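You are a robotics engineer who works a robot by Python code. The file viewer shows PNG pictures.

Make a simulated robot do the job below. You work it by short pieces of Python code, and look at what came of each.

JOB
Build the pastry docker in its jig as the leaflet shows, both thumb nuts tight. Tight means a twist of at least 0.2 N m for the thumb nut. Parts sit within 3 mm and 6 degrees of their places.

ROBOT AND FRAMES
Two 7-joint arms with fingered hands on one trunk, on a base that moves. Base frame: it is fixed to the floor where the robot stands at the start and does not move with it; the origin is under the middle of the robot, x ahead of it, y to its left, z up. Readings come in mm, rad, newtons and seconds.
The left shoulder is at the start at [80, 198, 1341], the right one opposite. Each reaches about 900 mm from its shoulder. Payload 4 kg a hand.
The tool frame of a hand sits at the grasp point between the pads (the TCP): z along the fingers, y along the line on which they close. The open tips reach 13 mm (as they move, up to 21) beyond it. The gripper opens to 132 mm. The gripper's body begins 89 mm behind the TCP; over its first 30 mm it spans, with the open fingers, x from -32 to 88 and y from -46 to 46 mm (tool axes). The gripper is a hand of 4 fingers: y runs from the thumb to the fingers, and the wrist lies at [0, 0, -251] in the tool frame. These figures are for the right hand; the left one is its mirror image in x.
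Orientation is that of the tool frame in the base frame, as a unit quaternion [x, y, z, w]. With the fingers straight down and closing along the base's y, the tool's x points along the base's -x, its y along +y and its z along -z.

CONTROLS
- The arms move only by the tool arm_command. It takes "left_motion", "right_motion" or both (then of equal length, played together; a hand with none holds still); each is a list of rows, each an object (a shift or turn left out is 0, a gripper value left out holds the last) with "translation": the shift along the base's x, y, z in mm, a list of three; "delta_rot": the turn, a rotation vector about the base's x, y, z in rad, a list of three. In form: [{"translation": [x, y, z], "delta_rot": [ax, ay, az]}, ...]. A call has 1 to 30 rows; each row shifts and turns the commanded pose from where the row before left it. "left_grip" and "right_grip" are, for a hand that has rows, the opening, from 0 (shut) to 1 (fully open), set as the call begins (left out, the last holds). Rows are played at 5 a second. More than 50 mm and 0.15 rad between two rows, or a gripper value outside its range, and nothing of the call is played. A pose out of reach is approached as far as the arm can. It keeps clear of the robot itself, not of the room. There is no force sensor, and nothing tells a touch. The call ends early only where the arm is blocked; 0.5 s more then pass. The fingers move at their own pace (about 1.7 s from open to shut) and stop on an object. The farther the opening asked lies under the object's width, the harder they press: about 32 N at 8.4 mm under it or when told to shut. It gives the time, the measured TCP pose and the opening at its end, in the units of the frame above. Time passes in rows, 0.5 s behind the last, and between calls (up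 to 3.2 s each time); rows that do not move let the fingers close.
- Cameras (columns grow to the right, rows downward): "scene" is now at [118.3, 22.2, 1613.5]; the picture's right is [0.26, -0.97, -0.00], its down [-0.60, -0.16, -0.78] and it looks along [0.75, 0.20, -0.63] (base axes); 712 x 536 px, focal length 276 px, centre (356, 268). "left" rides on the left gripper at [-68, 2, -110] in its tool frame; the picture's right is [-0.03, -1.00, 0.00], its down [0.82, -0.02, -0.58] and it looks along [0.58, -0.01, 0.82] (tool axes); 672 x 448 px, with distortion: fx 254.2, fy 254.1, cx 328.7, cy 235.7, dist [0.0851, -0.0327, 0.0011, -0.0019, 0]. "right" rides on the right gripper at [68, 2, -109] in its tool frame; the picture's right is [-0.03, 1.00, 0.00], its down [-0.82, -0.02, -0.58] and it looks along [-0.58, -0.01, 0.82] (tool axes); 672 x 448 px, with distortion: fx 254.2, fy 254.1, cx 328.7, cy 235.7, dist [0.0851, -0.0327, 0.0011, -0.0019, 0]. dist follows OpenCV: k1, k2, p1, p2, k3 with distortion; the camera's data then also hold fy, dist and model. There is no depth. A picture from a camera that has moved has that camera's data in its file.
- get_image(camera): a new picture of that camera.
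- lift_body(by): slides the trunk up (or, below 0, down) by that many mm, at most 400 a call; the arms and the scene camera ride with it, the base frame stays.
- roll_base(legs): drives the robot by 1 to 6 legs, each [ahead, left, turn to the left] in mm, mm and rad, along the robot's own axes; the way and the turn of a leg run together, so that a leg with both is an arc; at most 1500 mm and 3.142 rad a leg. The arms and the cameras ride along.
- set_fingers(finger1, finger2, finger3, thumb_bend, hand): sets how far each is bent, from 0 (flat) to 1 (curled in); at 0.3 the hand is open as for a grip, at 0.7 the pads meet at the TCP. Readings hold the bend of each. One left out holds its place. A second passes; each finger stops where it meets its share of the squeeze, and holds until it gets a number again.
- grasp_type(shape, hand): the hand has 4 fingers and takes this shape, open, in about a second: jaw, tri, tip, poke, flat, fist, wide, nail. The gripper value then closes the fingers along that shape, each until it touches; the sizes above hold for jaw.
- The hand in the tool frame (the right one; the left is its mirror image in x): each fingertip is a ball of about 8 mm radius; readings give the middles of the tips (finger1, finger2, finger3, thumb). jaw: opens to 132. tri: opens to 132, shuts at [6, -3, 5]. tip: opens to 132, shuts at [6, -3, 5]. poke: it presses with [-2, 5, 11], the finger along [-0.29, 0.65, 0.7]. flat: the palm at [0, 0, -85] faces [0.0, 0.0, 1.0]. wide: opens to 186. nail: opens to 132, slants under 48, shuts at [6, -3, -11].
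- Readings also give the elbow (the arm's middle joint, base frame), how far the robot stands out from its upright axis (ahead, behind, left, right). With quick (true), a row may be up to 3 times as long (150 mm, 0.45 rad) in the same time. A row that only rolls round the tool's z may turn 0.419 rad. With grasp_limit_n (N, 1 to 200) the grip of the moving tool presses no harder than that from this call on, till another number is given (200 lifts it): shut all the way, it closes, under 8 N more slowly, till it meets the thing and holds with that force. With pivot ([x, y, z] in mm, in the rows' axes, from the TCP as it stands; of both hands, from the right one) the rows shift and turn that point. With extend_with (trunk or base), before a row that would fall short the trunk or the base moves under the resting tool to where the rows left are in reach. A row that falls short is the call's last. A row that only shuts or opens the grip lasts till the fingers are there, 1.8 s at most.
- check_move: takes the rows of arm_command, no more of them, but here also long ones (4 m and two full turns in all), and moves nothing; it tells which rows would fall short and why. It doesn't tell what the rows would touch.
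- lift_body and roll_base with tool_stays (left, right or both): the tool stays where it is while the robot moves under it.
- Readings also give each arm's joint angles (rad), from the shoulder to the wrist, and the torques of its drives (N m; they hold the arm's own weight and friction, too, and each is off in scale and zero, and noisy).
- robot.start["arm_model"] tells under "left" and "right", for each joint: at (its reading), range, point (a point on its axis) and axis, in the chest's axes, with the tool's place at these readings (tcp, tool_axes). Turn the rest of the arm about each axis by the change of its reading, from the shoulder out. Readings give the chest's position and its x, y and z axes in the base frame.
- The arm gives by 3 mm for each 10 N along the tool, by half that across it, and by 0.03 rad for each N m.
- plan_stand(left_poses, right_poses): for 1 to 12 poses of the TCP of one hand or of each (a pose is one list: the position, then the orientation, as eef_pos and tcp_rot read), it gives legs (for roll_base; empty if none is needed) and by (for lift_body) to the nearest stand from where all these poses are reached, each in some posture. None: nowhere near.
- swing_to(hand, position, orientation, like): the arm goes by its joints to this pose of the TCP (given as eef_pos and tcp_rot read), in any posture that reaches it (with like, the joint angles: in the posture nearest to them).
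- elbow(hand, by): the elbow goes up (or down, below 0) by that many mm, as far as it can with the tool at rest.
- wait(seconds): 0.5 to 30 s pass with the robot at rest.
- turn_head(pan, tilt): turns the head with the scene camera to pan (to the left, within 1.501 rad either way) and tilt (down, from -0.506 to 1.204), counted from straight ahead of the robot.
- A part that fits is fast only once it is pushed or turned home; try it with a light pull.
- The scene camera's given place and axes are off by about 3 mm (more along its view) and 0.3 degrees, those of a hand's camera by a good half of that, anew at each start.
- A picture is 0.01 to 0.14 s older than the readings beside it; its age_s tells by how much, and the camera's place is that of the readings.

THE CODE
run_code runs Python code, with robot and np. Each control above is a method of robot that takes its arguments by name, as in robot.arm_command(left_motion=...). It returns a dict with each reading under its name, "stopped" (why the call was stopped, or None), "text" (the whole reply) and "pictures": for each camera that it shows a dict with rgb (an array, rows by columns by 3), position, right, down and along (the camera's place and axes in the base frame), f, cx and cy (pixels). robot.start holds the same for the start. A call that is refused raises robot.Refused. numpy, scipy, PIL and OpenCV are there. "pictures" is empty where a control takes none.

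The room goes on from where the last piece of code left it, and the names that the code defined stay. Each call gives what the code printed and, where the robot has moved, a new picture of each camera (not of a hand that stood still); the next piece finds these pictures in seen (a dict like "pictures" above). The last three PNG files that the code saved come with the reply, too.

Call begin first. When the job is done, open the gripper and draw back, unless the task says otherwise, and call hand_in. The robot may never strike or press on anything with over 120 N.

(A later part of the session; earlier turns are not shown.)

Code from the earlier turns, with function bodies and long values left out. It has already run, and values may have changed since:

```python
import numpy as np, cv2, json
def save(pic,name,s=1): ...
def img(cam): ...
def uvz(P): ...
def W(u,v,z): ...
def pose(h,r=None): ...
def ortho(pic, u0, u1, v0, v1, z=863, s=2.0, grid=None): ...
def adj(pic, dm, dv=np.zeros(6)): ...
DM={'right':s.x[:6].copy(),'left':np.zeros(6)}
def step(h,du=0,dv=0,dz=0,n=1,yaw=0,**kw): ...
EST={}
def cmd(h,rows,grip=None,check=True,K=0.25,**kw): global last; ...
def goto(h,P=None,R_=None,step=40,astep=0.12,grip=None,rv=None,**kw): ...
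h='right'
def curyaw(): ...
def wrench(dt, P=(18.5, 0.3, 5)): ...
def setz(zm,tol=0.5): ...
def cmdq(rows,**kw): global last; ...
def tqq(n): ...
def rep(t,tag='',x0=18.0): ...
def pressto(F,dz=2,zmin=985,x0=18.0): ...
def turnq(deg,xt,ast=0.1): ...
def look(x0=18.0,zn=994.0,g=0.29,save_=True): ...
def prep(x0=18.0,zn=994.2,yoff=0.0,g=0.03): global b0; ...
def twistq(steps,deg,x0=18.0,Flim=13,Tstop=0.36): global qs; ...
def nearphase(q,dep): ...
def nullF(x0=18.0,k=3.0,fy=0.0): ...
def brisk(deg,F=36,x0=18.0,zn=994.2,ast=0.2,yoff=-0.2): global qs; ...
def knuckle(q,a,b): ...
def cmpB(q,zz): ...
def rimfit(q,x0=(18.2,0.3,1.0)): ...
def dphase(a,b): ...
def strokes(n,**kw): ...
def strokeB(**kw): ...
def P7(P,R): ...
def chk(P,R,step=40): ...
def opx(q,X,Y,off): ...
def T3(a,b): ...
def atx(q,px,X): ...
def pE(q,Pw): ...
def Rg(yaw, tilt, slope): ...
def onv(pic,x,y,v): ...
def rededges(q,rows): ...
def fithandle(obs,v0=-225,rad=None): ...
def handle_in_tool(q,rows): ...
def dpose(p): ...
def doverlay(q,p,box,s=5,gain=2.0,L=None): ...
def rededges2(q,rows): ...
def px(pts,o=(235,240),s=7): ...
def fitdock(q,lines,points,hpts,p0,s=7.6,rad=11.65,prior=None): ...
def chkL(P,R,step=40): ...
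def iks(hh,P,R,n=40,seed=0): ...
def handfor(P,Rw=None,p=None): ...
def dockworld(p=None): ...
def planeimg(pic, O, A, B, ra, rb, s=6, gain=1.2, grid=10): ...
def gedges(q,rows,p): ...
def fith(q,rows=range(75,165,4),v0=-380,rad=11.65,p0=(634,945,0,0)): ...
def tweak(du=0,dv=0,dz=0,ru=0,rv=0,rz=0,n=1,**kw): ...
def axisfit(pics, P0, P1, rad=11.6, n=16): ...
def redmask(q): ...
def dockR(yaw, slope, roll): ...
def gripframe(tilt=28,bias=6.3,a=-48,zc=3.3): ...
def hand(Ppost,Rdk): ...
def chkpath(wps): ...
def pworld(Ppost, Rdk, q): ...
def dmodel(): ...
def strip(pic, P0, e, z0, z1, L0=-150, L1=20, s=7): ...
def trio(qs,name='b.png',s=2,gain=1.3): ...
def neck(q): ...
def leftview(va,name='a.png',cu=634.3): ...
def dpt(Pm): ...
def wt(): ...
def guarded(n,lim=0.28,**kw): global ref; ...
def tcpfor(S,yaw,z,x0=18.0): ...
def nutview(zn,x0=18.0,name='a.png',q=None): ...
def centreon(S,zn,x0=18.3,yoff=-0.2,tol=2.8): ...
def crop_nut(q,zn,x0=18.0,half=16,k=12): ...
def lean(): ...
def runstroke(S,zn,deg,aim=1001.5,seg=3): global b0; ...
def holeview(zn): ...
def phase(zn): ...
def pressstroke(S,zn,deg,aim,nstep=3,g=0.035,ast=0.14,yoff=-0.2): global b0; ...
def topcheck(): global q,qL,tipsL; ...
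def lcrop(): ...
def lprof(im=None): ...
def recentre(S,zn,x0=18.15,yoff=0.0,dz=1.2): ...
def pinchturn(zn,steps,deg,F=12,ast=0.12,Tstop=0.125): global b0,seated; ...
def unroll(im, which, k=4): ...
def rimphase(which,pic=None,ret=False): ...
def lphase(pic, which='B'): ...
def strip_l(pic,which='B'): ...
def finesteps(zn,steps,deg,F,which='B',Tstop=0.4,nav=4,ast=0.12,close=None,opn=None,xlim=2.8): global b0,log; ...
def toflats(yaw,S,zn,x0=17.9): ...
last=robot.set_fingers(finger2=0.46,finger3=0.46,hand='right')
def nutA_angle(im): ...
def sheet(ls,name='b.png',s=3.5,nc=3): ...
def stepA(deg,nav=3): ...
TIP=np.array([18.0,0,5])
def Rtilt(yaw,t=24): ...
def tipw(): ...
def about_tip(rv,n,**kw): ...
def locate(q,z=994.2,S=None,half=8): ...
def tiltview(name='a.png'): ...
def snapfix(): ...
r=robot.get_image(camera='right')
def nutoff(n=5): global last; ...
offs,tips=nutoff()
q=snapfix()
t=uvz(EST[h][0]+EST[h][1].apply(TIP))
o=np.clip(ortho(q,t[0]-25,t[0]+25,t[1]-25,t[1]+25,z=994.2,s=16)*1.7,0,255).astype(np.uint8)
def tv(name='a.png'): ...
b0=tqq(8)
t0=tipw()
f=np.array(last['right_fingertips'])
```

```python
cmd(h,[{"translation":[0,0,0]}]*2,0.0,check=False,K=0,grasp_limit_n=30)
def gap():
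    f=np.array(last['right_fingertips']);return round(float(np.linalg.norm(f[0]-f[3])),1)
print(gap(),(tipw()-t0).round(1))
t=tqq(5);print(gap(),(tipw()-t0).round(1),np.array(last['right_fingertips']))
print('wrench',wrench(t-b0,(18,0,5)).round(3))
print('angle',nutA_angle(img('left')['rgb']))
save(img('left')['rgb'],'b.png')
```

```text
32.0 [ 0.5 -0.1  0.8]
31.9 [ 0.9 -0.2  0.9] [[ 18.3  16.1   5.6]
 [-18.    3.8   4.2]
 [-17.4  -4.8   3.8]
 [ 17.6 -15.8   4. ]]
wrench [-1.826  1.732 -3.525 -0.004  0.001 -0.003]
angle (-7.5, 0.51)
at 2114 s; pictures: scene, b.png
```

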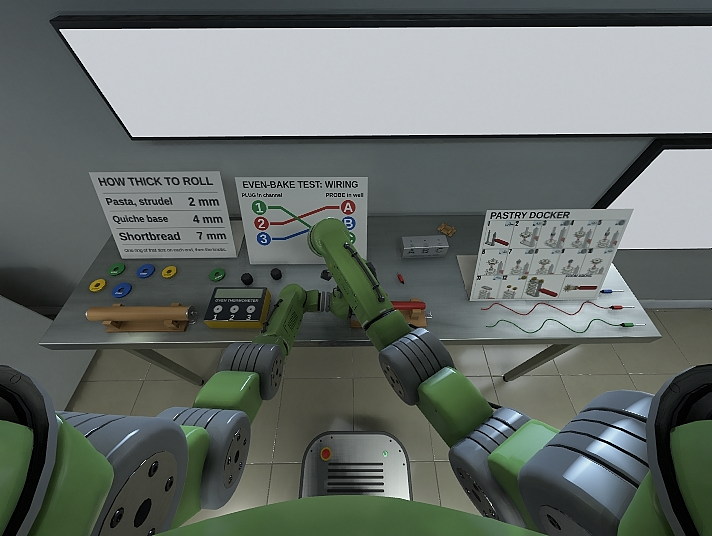

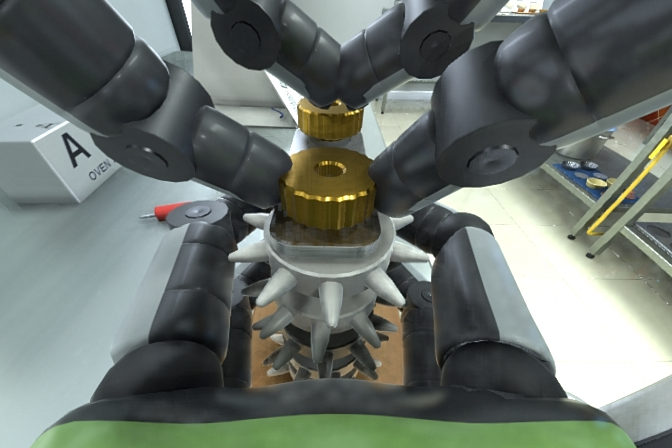

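```python
def twiststep(deg=3,n=1,m=3):
    about_tip([0,0,-np.radians(deg)],n)
    t=tqq(m);w=wrench(t-b0,(18,0,5));im=img('left')['rgb']
    print('yaw',round(curyaw(),1),'gap',gap(),'off',(tipw()-t0).round(1),'F',w[:3].round(1),'twist',round(w[5]/np.cos(np.radians(24)),3),'nut',nutA_angle(im))
    return w,im
ims=[]
for i in range(3):
    w,im=twiststep();ims.append(im[110:270,230:430])
    if gap()<30.5 or np.linalg.norm(tipw()-t0)>2.8 or abs(w[5])/0.913>0.35: break
save(cv2.resize(np.hstack(ims),None,fx=2,fy=2,interpolation=cv2.INTER_CUBIC),'b.png')
```

```text
yaw -98.0 gap 32.1 off [ 0.9 -0.2  1. ] F [-3.4  0.7 -4.7] twist 0.137 nut (-7.2, 0.52)
yaw -101.0 gap 32.1 off [ 0.2 -0.2  1.9] F [-3.8  0.  -5.2] twist 0.187 nut (7.0, 0.54)
yaw -104.0 gap 32.1 off [0.4 0.  1.5] F [-5.9 -1.2 -4.6] twist 0.223 nut (7.4, 0.54)
at 2118 s; pictures: scene, right, b.png
```

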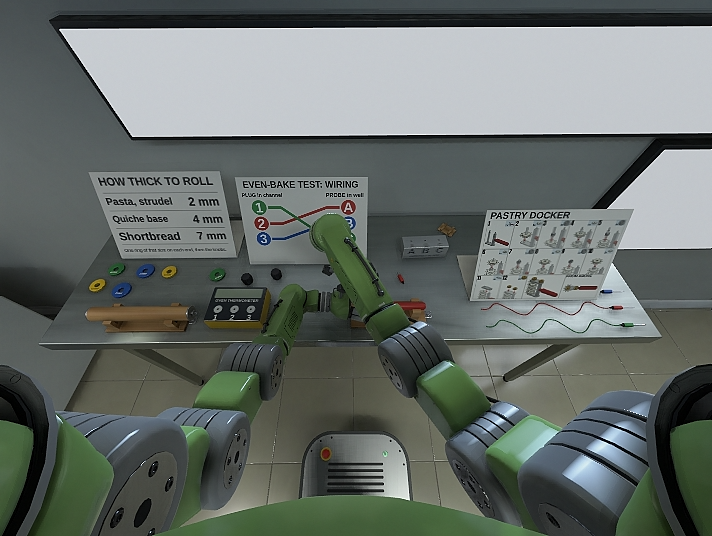

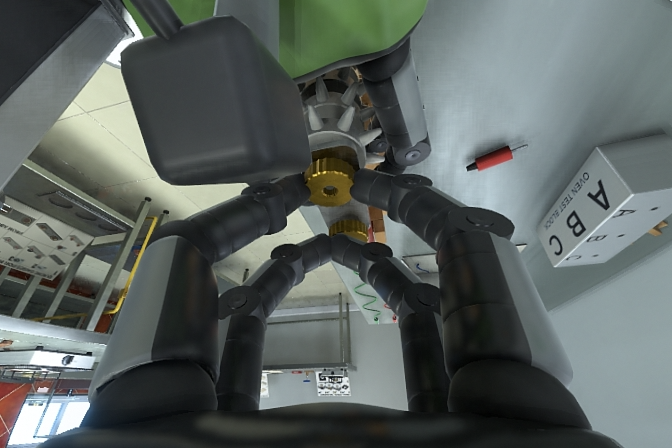

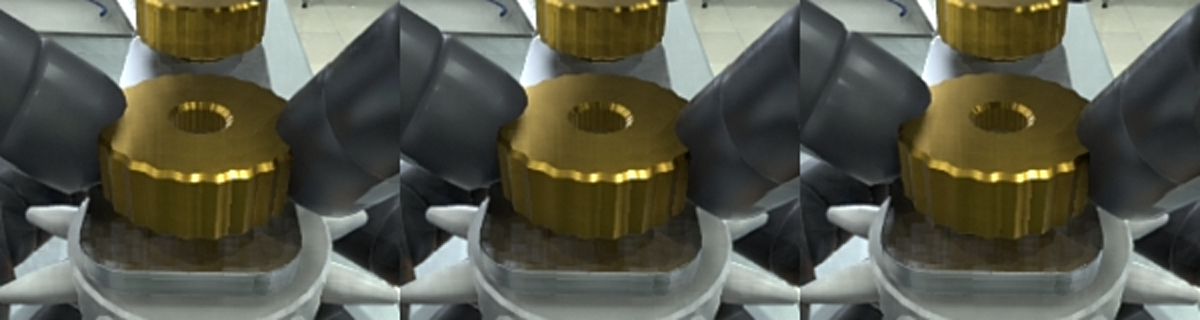

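```python
ims=[]
for i in range(3):
    w,im=twiststep();ims.append(im[110:270,230:430])
    if gap()<30.5 or np.linalg.norm(tipw()-t0)>2.8 or abs(w[5])/0.913>0.35: break
save(cv2.resize(np.hstack(ims),None,fx=2,fy=2,interpolation=cv2.INTER_CUBIC),'b.png')
print(np.round(last['right_joint angles'],2) if 'right_joint angles' in last else [k for k in last])
```

```text
yaw -107.0 gap 32.9 off [-0.1 -1.   1.6] F [-3.7 -1.3 -4.3] twist 0.292 nut (6.8, 0.52)
yaw -110.0 gap 32.9 off [ 0.  -0.7  0.5] F [-1.6 -0.6 -2.6] twist 0.332 nut (4.1, 0.58)
yaw -113.0 gap 32.9 off [-1.3  0.8  1. ] F [-4.2 -1.7 -3.1] twist 0.31 nut (2.3, 0.53)
[-0.51  0.23  0.84  0.66  1.62  2.78  2.72]
at 2128 s; pictures: scene, right, b.png
```

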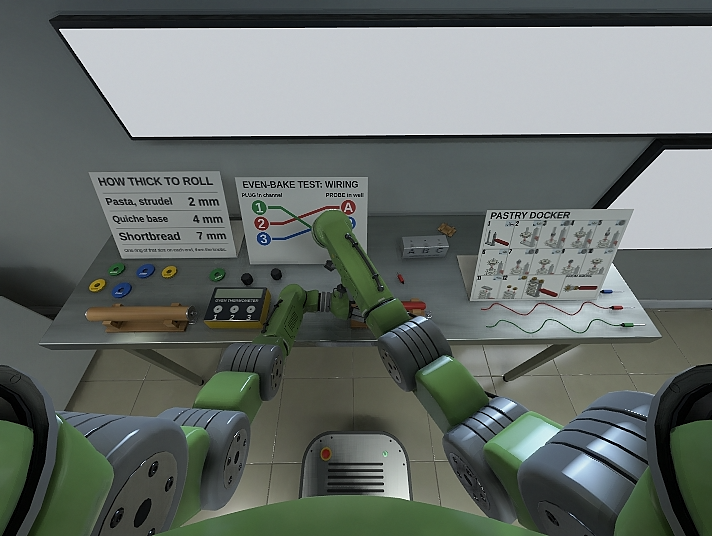

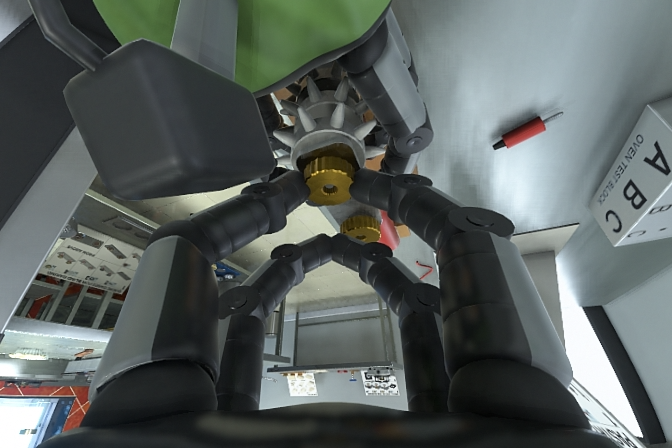

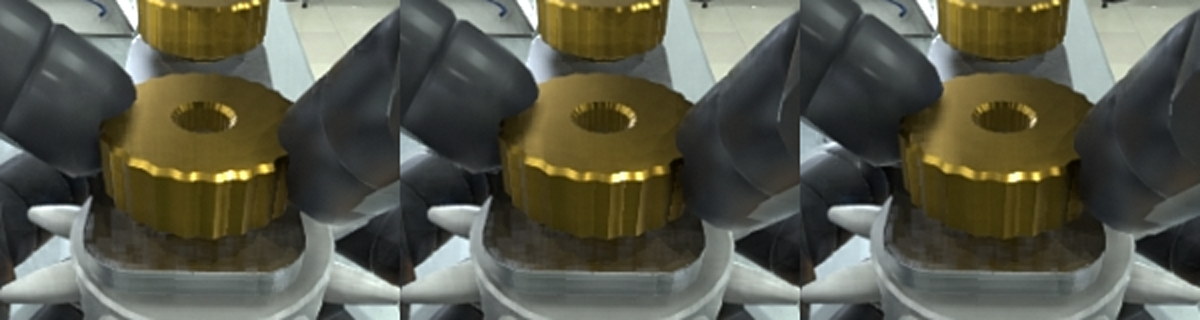

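```python
ims=[]
for i in range(3):
    w,im=twiststep(3,1,4);ims.append(im[110:270,230:430])
    if gap()<31 or np.linalg.norm(tipw()-t0)>3 or abs(w[5])/0.913>0.37: break
save(cv2.resize(np.hstack(ims),None,fx=2,fy=2,interpolation=cv2.INTER_CUBIC),'b.png')
print(np.round(last['right_joint angles'],2))
```

```text
yaw -116.0 gap 32.9 off [-0.7  0.9  0.5] F [7.1 2.1 2.3] twist 0.285 nut (1.5, 0.36)
yaw -119.0 gap 32.9 off [ 0.1 -0.1  0.4] F [ 4.7 -0.6  2.5] twist 0.238 nut (4.9, 0.29)
yaw -122.0 gap 32.9 off [-0.2 -0.9  0.5] F [5.1 0.2 3.4] twist 0.28 nut (7.4, 0.26)
[-0.49  0.29  0.8   0.61  1.6   2.86  2.79]
at 2139 s; pictures: scene, right, b.png
```

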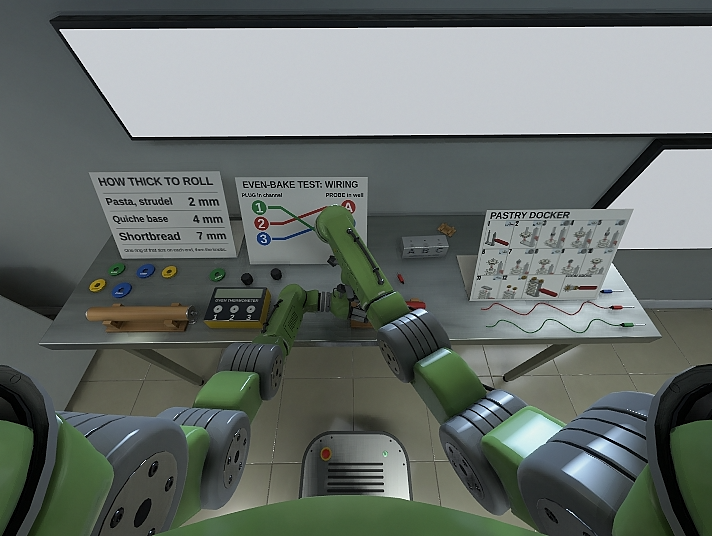

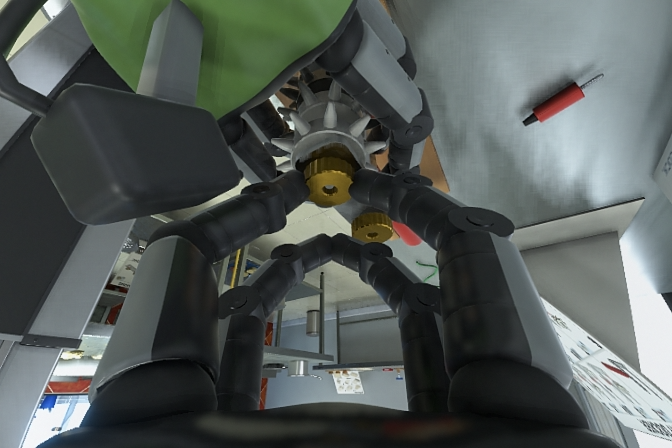

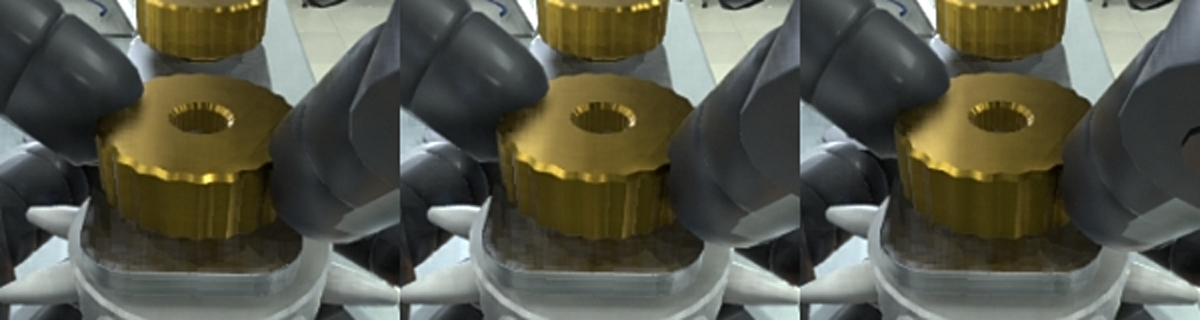

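```python
tl=tqq(10)
cmd(h,[{"translation":[0,0,0]}],0.29,check=False,K=0)
tu=tqq(10)
w=wrench(tl-tu,(18,0,5));print(w.round(3),w[5]/np.cos(np.radians(24)));print((tl-tu).round(3));print((tu-b0).round(3))
im=img('left')['rgb'];print(nutA_angle(im),gap(),tipw());save(im,'b.png');tv('a.png')
```

```text
[ 3.663 -0.207  3.555  0.037  0.016  0.242] 0.2644545727213861
[ 0.144 -1.265 -1.148 -1.224  0.44   0.452  0.239]
[ 0.084  1.259 -0.005  0.017  0.137  0.032  0.038]
(-7.2, 0.36) 55.8 [ 635.921 -233.014  990.007]
aim tips [ 637.2 -232.2  990.4] read [ 635.9 -233.   990. ]
at 2150 s; pictures: scene, right, b.png, a.png
```

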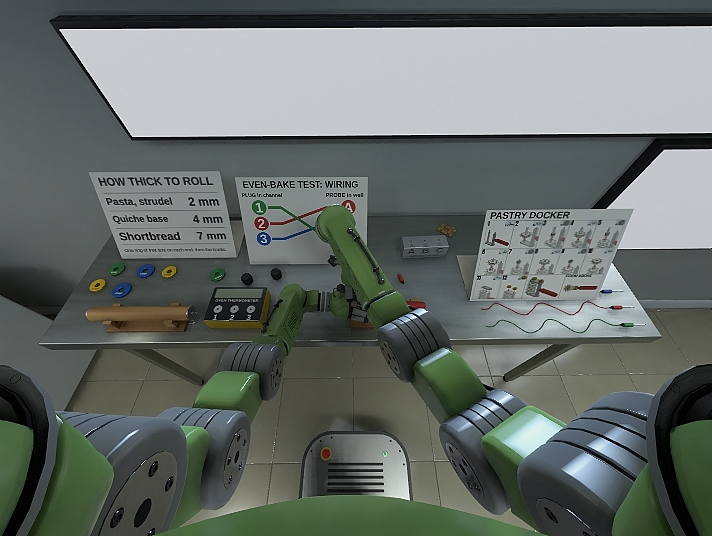

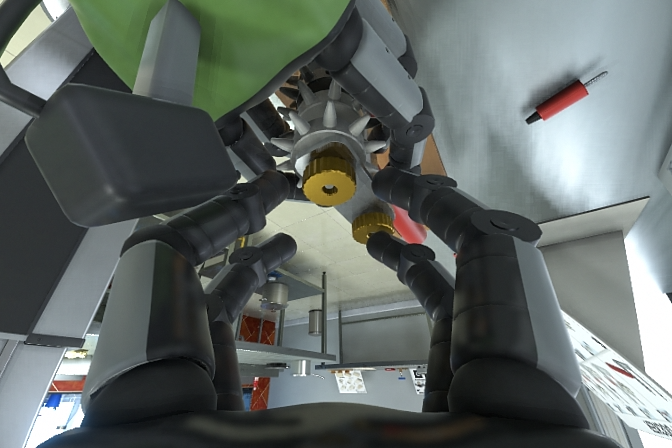

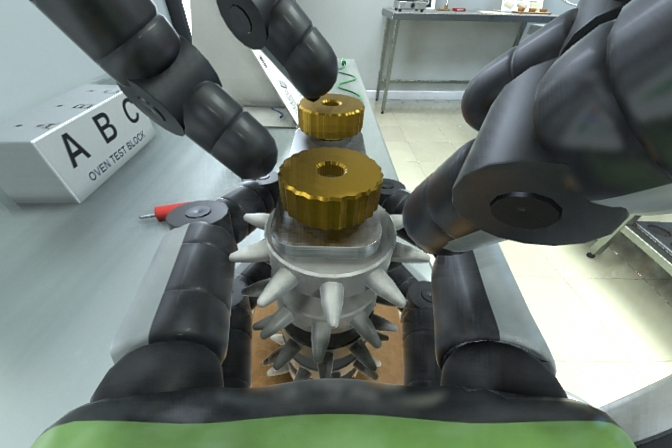

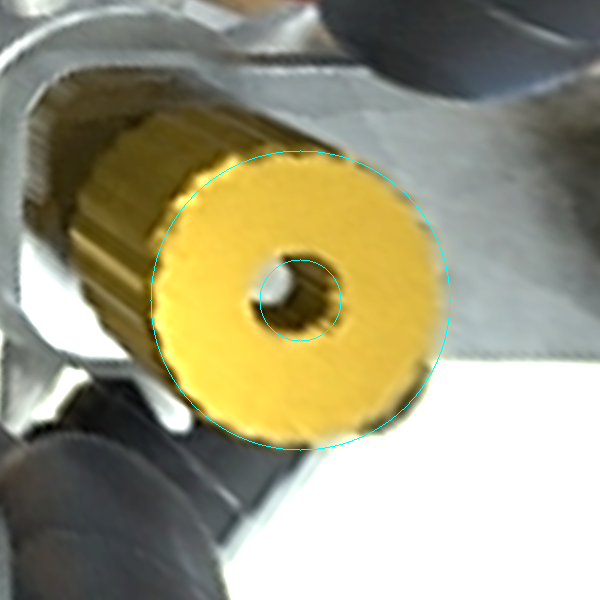

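```python
print(curyaw())
about_tip([0,0,np.radians(22)],4)
print(curyaw(),tipw(),np.round(last['right_joint angles'],2))
about_tip([0,0,np.radians(18)],4)
print(curyaw(),tipw(),np.round(last['right_joint angles'],2))
tv('a.png');save(img('left')['rgb'],'b.png')
```

```text
-121.99595753328703
-99.99595753328704 [ 635.48  -232.37   990.367] [-0.53  0.18  0.84  0.73  1.64  2.7   2.58]
-81.99595753328704 [ 635.899 -233.132  990.607] [-0.56  0.07  0.91  0.81  1.73  2.52  2.44]
aim tips [ 637.2 -232.2  990.4] read [ 635.9 -233.1  990.6]
at 2153 s; pictures: scene, right, a.png, b.png
```

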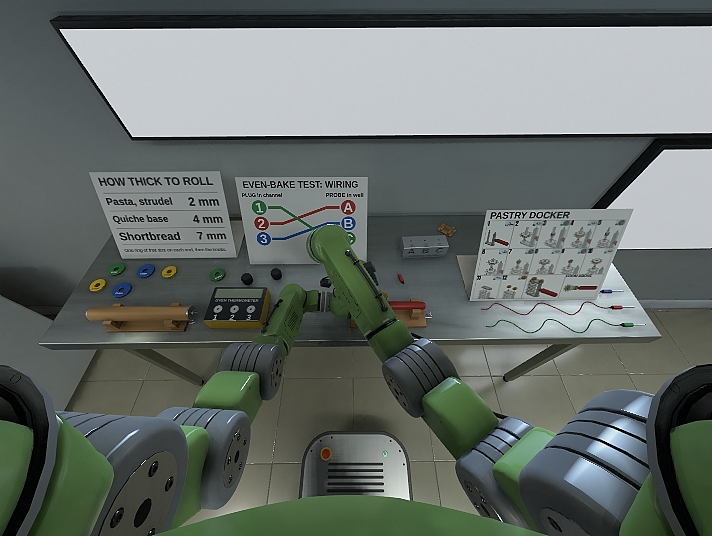

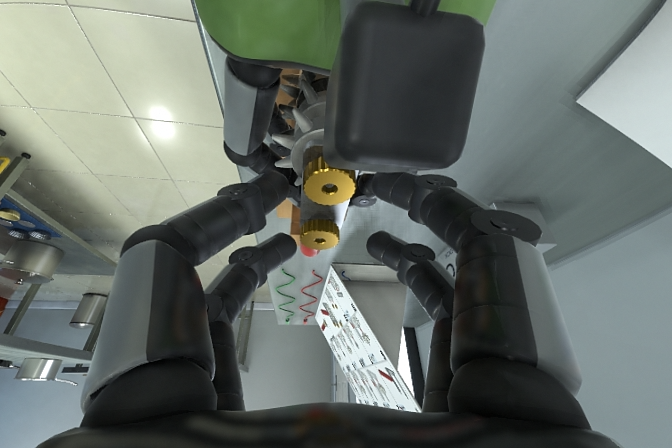

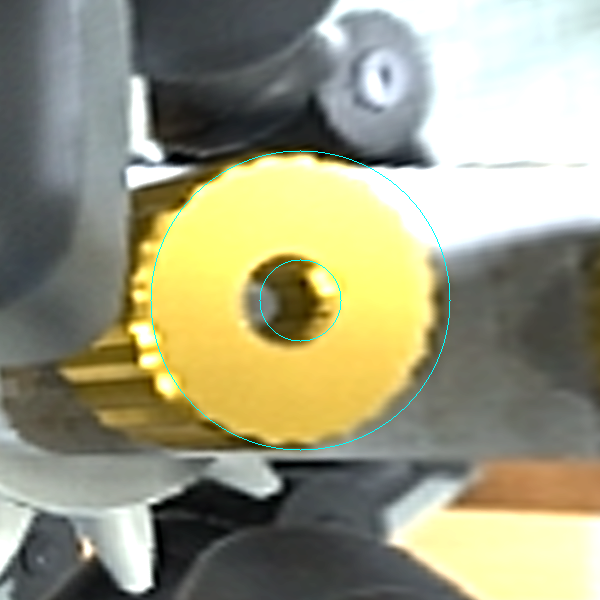

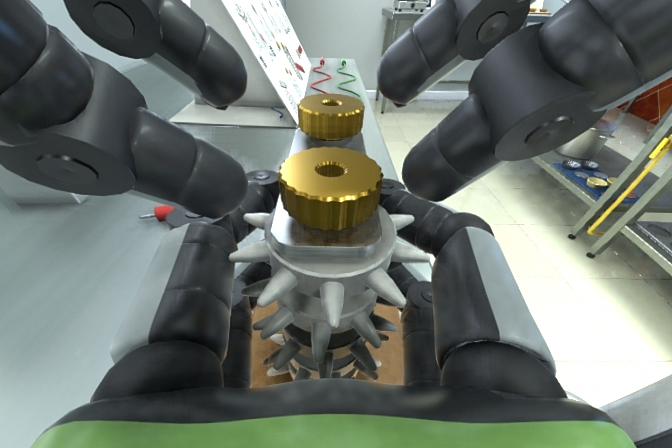

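```python
about_tip([0,0,np.radians(19)],4)
about_tip([0,0,np.radians(-3)],1)
print(curyaw(),tipw(),np.round(last['right_joint angles'],2))
tv('a.png');im=img('left')['rgb'];save(im,'b.png');print(nutA_angle(im))
```

```text
-65.99595753328705 [ 636.353 -231.963  990.007] [-0.58 -0.03  0.93  0.93  1.81  2.38  2.27]
aim tips [ 637.2 -232.2  990.4] read [ 636.4 -232.   990. ]
(-5.7, 0.53)
at 2155 s; pictures: scene, right, a.png, b.png
```

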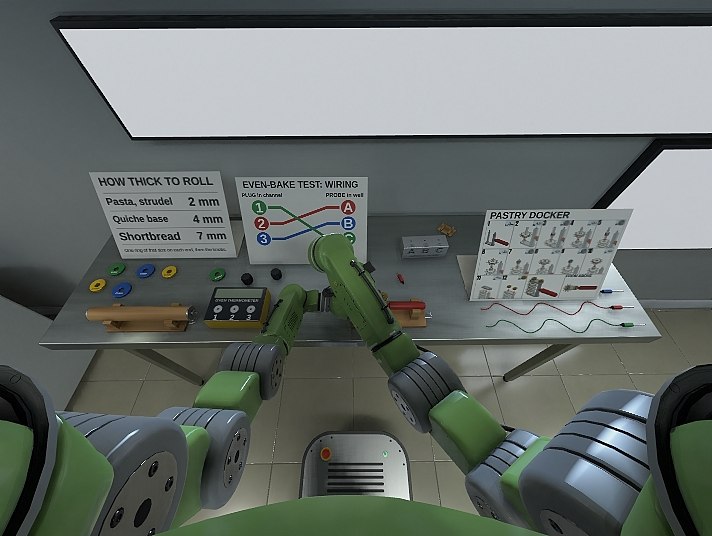

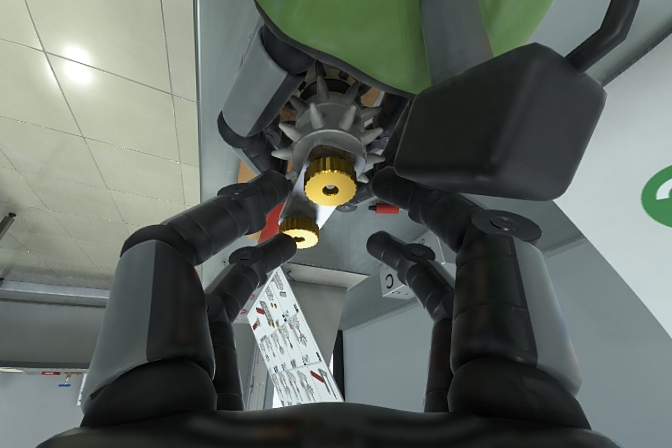

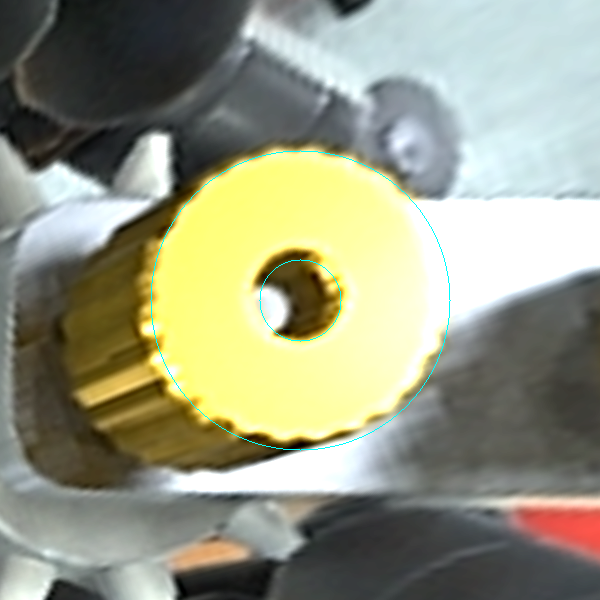

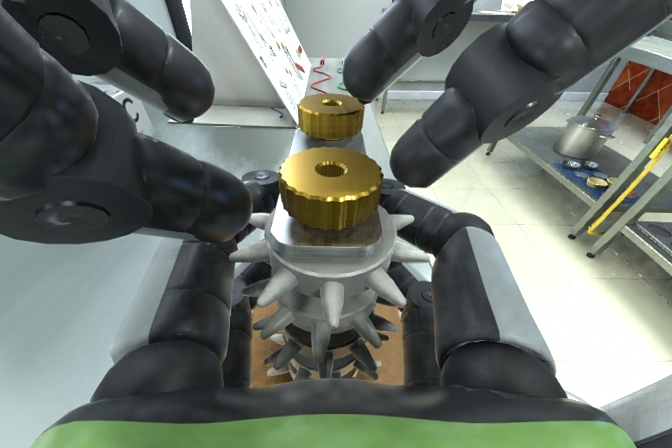

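```python
step(h,0.3,0,0,n=1,K=0)
b0=tqq(8);t0=tipw()
cmd(h,[{"translation":[0,0,0]}],0.0,check=False,K=0,grasp_limit_n=12)
print(gap(),(tipw()-t0).round(1))
cmd(h,[{"translation":[0,0,0]}]*2,0.0,check=False,K=0,grasp_limit_n=30)
print(gap(),(tipw()-t0).round(1))
if gap()<30.5 or np.linalg.norm(tipw()-t0)>2.8:
    cmd(h,[{"translation":[0,0,0]}],0.29,check=False,K=0);print('opened')
else:
    t=tqq(4);print(gap(),(tipw()-t0).round(1),np.array(last['right_fingertips']))
    print('wrench',wrench(t-b0,(18,0,5)).round(3))
im=img('left')['rgb'];save(im,'b.png');print(nutA_angle(im))
```

```text
38.5 [ 0.2 -0.1 -0.1]
32.3 [ 0.5 -0.2 -0.3]
32.3 [ 0.6 -0.1 -0.3] [[ 17.1  17.1   4.7]
 [-17.9   3.5   3.6]
 [-18.   -5.8   4.2]
 [ 18.1 -15.2   3.9]]
wrench [ 0.377 -0.379 -1.883  0.002  0.01  -0.123]
(-5.8, 0.54)
at 2161 s; pictures: scene, right, b.png
```

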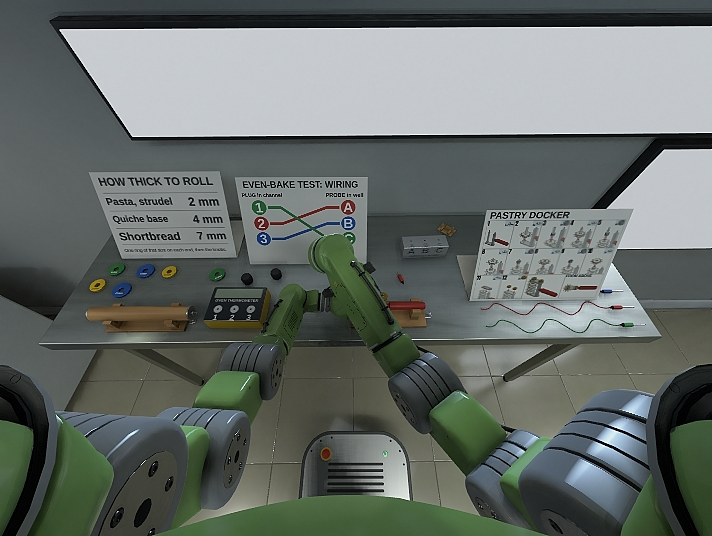

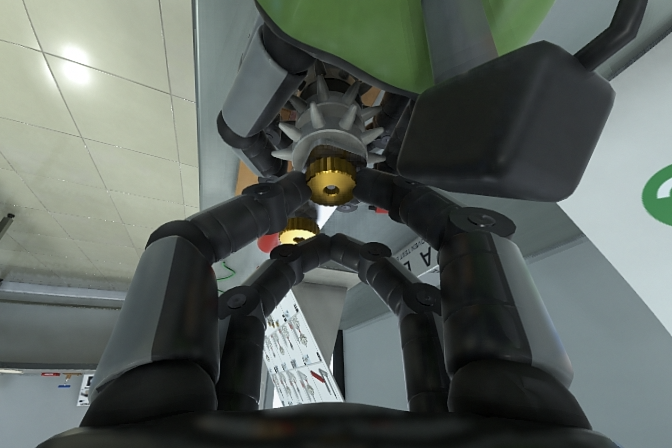

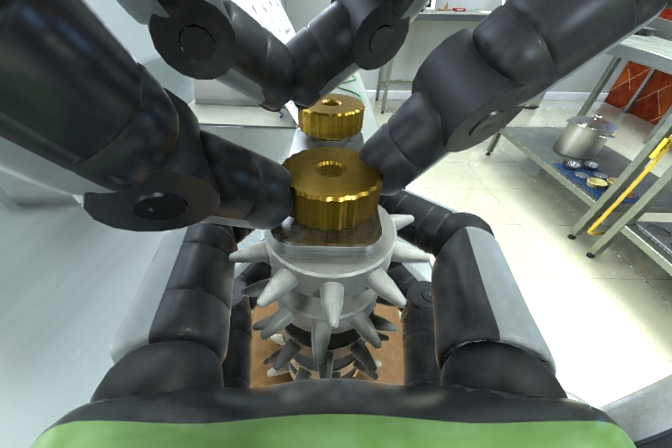

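```python
def tw2(deg=4,m=3):
    about_tip([0,0,-np.radians(deg)],1)
    t=tqq(m);w=wrench(t-b0,(18,0,5));im=img('left')['rgb']
    M=EST[h][1].apply(w[3:])
    print('yaw',round(curyaw(),1),'gap',gap(),'off',(tipw()-t0).round(1),'F',w[:3].round(1),'Mz tool',round(w[5],3),'Mvert',round(-M[2],3),'nut',nutA_angle(im))
    return w,im
ims=[]
for i in range(7):
    w,im=tw2();ims.append(im[110:270,230:430])
    if gap()<31 or np.linalg.norm(tipw()-t0)>3 or abs(w[5])>0.36: break
save(cv2.resize(np.hstack(ims[-3:]),None,fx=2,fy=2,interpolation=cv2.INTER_CUBIC),'b.png')
```

```text
yaw -70.0 gap 32.3 off [ 0.1  0.4 -0.6] F [ 0.1 -1.  -2.2] Mz tool -0.0 Mvert 0.002 nut (-5.5, 0.55)
yaw -74.0 gap 32.5 off [ 1.4 -1.6 -0.6] F [-2.6 -0.9 -4.3] Mz tool 0.146 Mvert 0.135 nut (7.1, 0.52)
yaw -78.0 gap 32.3 off [ 1.5 -0.7  0.6] F [ 0.3 -0.2 -1.4] Mz tool 0.334 Mvert 0.315 nut (6.0, 0.52)
yaw -82.0 gap 32.3 off [ 0.5  0.5 -1.8] F [ 0.6 -0.2 -1.5] Mz tool 0.268 Mvert 0.253 nut (1.6, 0.48)
yaw -86.0 gap 33.2 off [-0.4 -0.3 -0.5] F [-0.6  0.5 -2.6] Mz tool 0.332 Mvert 0.316 nut (-1.7, 0.51)
yaw -90.0 gap 33.2 off [ 0.9 -0.8 -0. ] F [-2.   0.3 -4.4] Mz tool 0.344 Mvert 0.32 nut (-5.5, 0.47)
yaw -94.0 gap 33.2 off [ 1.  -1.1 -0.9] F [-1.2 -0.4 -4.3] Mz tool 0.341 Mvert 0.326 nut (7.1, 0.52)
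at 2179 s; pictures: scene, right, b.png
```

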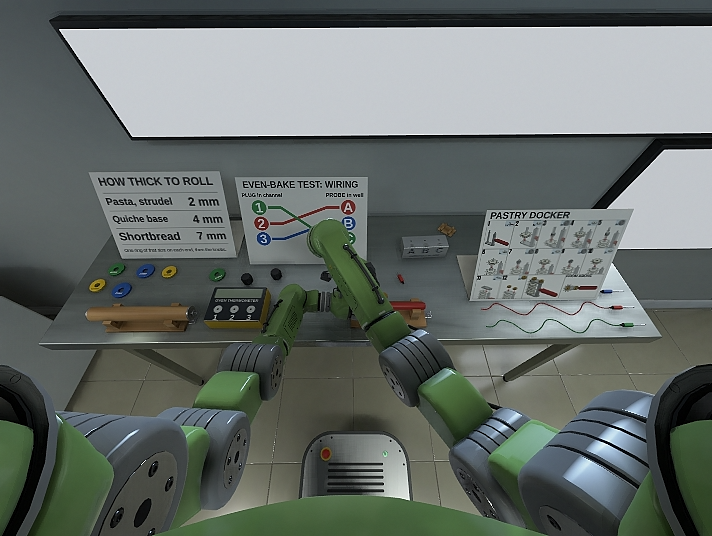

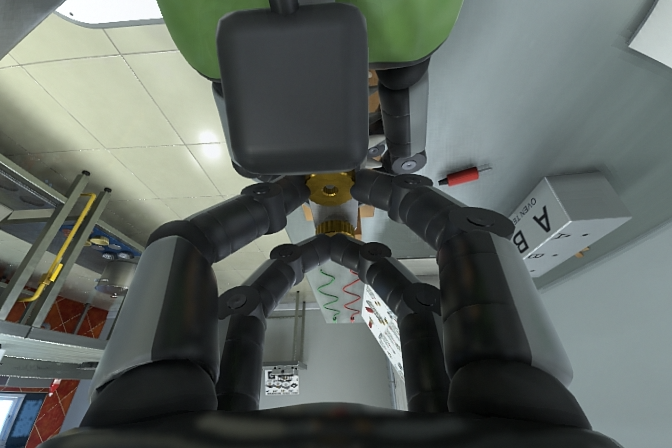

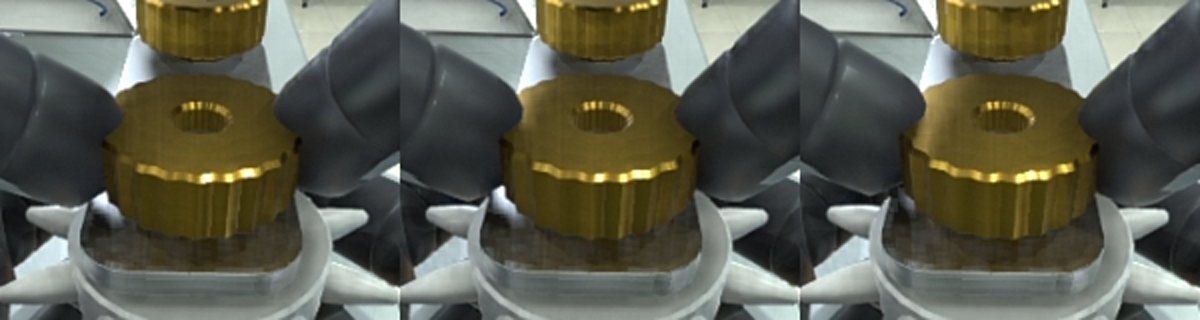

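```python
for i in range(3):
    w,im=tw2()
    if gap()<31 or np.linalg.norm(tipw()-t0)>3 or abs(w[5])>0.39: break
tl=tqq(8)
cmd(h,[{"translation":[0,0,0]}],0.29,check=False,K=0)
tu=tqq(8)
w=wrench(tl-tu,(18,0,5));print(w.round(3),-EST[h][1].apply(w[3:])[2]);print((tl-tu).round(3));print((tu-b0).round(3))
im=img('left')['rgb'];print(nutA_angle(im),gap(),tipw());save(im,'b.png')
```

```text
yaw -98.0 gap 33.2 off [ 0.4 -1.1  0.2] F [-2.  -0.4 -5.7] Mz tool 0.356 Mvert 0.337 nut (2.5, 0.52)
yaw -102.0 gap 33.2 off [ 0.7 -1.2  0.1] F [-0.3  1.5 -3. ] Mz tool 0.363 Mvert 0.35 nut (-3.0, 0.55)
yaw -106.0 gap 33.2 off [ 0.8 -0.6 -0.8] F [ 2.2  1.5 -1.7] Mz tool 0.392 Mvert 0.379 nut (-3.7, 0.58)
[ 0.314 -0.077 -0.951 -0.016 -0.007  0.383] 0.34309695111434274
[-0.123  0.429  0.611  0.556 -0.107  0.222  0.384]
[ 0.276  2.291  0.114 -0.471  0.141  0.088  0.001]
(-1.5, 0.55) 53.4 [ 637.043 -232.687  989.538]
at 2197 s; pictures: scene, right, b.png
```

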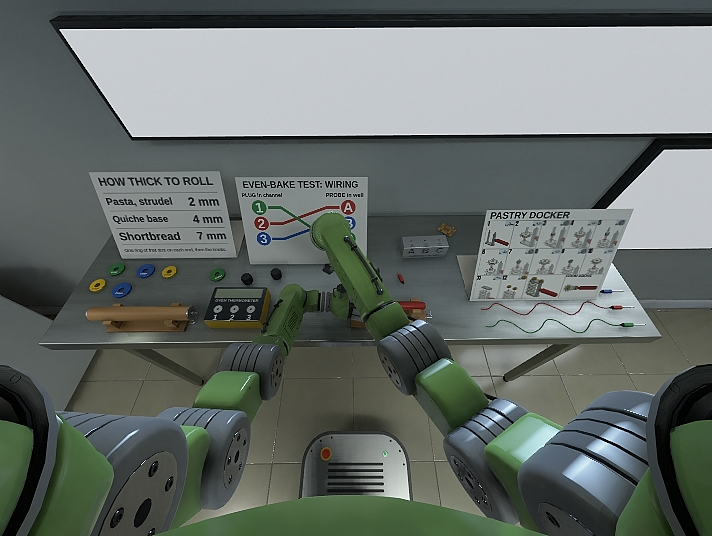

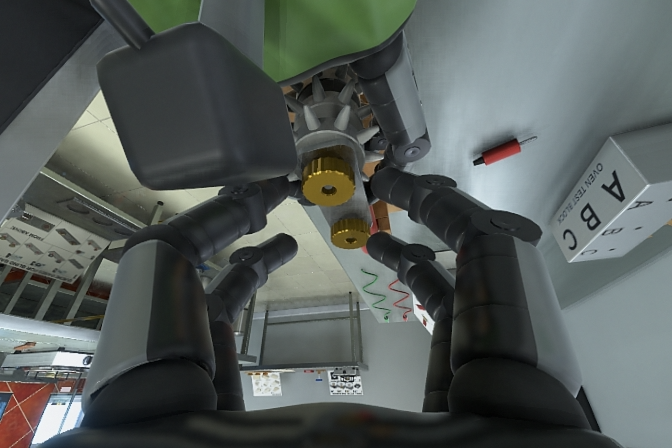

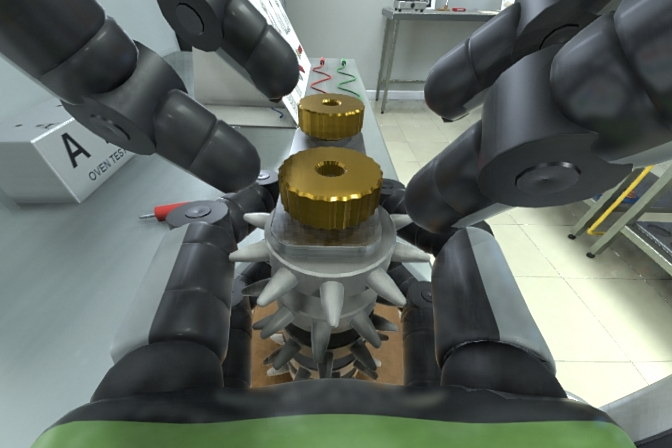

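```python
step(h,0,0,24,n=3,K=0)
print(tipw())
def tip_goto(P,R_,step_=20,astep=0.1):
    Pt=W(*P)-R_.apply(TIP);return goto(h,uvz(Pt),R_,step=step_,astep=astep,K=0)
tip_goto((637.2,-282.5,1016),Rtilt(-90,-8))
print(tipw(),np.round(last['right_joint angles'],2))
tv('a.png');save(img('left')['rgb'],'b.png')
```

```text
[ 638.079 -232.258 1013.471]
[ 635.262 -281.863 1014.996] [-0.32 -0.11  1.06  1.    1.92  2.61  2.32]
aim tips [ 637.2 -282.5 1016. ] read [ 635.3 -281.9 1015. ]
at 2199 s; pictures: scene, right, a.png, b.png
```

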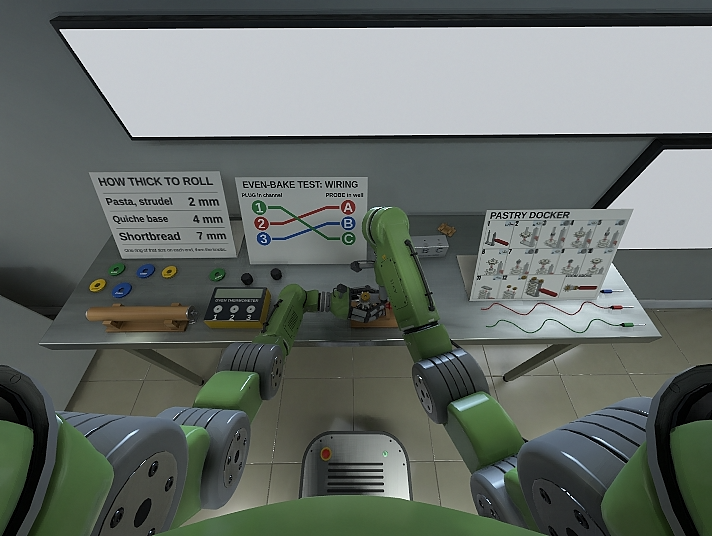

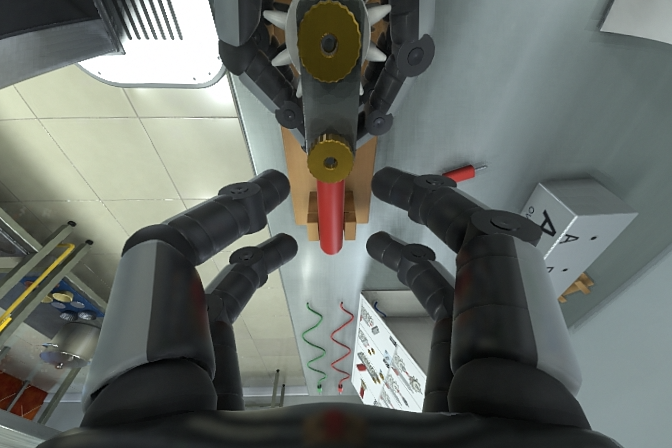

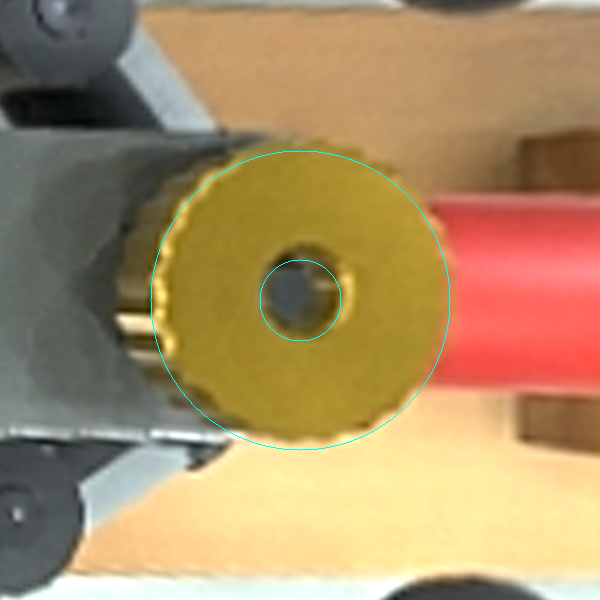

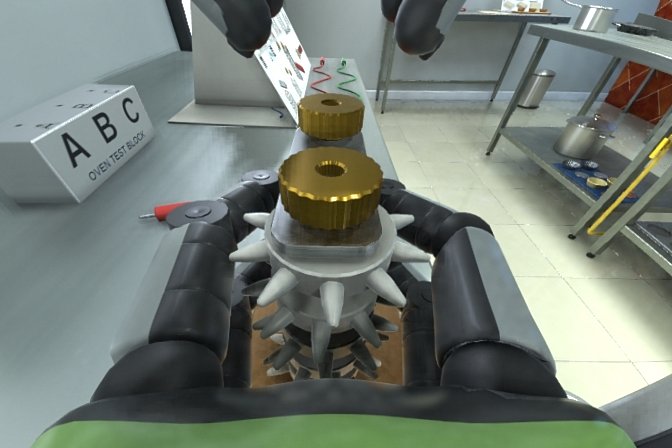

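```python
step(h,0.7,-0.2,-25.3,n=5,K=0)
tv('a.png');imB0=np.mean([img('left')['rgb'].astype(float) for i in range(3)],0);save(imB0.astype(np.uint8),'b.png')
```

```text
aim tips [ 637.9 -282.7  990.7] read [ 636.2 -283.7  989.8]
at 2201 s; pictures: scene, right, a.png, b.png
```

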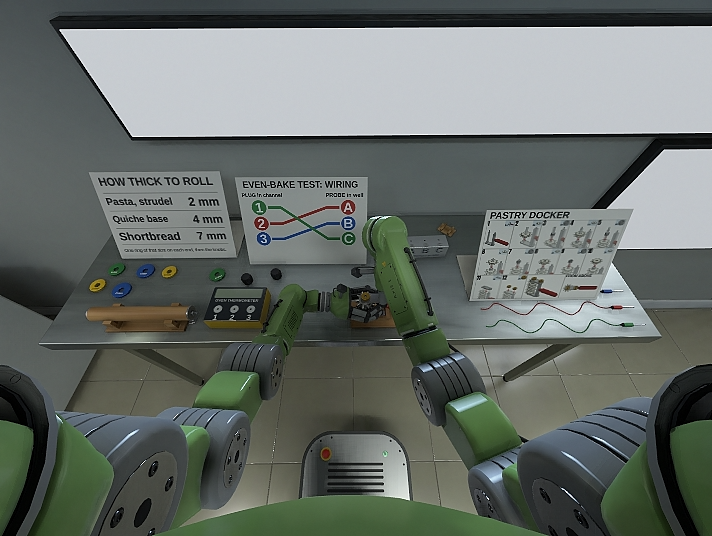

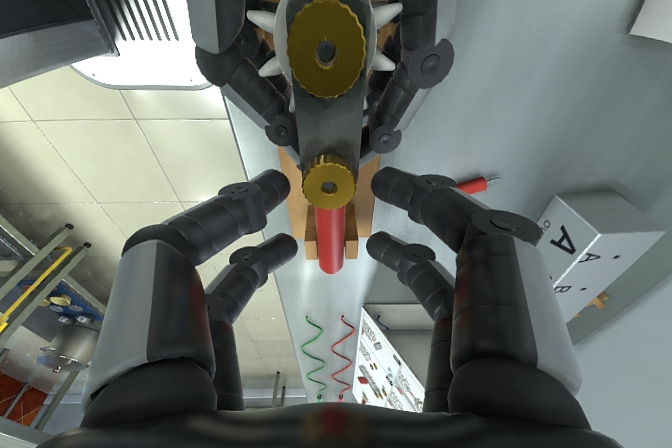

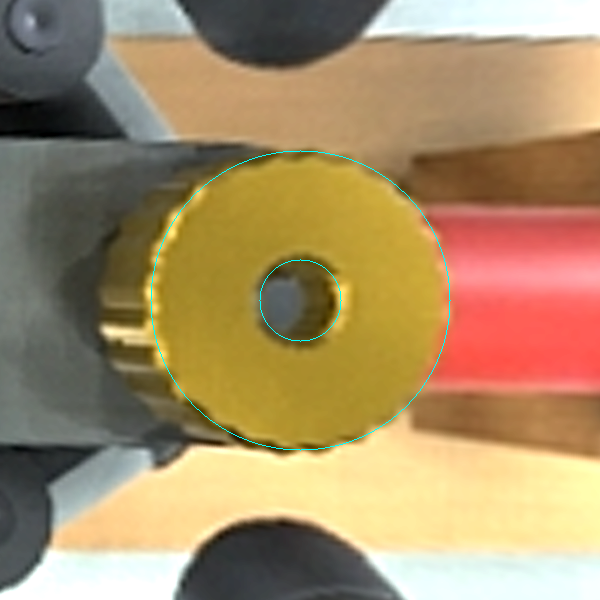

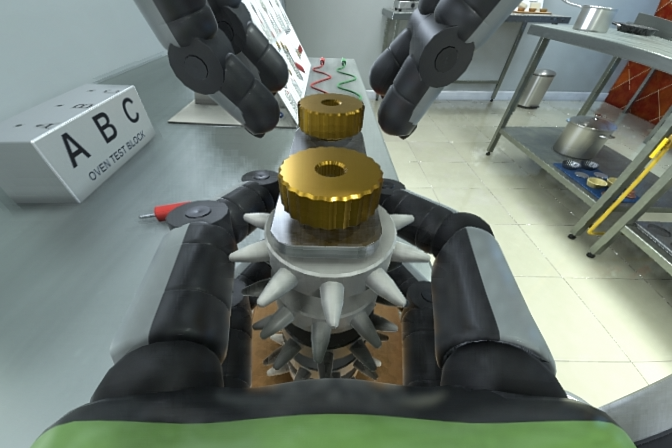

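```python
def probe():
    b=tqq(5);t0=tipw()
    cmd(h,[{"translation":[0,0,0]}],0.0,check=False,K=0,grasp_limit_n=12)
    gs=[];ts=[]
    for i in range(5):
        ts.append(cmdq([{'translation':[0,0,0]}]));gs.append(gap())
    w=wrench(np.mean(ts,0)-b,(18,0,5))
    print('yaw',round(curyaw(),1),'gap',np.mean(gs).round(2),'off',(tipw()-t0).round(1),'w',w.round(3))
    cmd(h,[{"translation":[0,0,0]}],0.29,check=False,K=0)
about_tip([0,0,np.radians(15)],3);probe()
about_tip([0,0,np.radians(-15)],3);probe()
about_tip([0,0,np.radians(-15)],3);probe()
tv('a.png')
```

```text
yaw -75.0 gap 34.7 off [-0.1  0.1 -0.2] w [-0.255  0.246 -0.293 -0.005 -0.001  0.012]
yaw -90.0 gap 36.7 off [ 0.  -0.4 -0.4] w [ 1.509  0.718 -0.375  0.002  0.001  0.002]
yaw -105.0 gap 36.24 off [ 0.  -0.2 -0.5] w [ 0.38   0.316 -0.917 -0.005  0.     0.014]
aim tips [ 637.9 -282.7  990.7] read [ 637.2 -282.   991.5]
at 2223 s; pictures: scene, right, a.png
```

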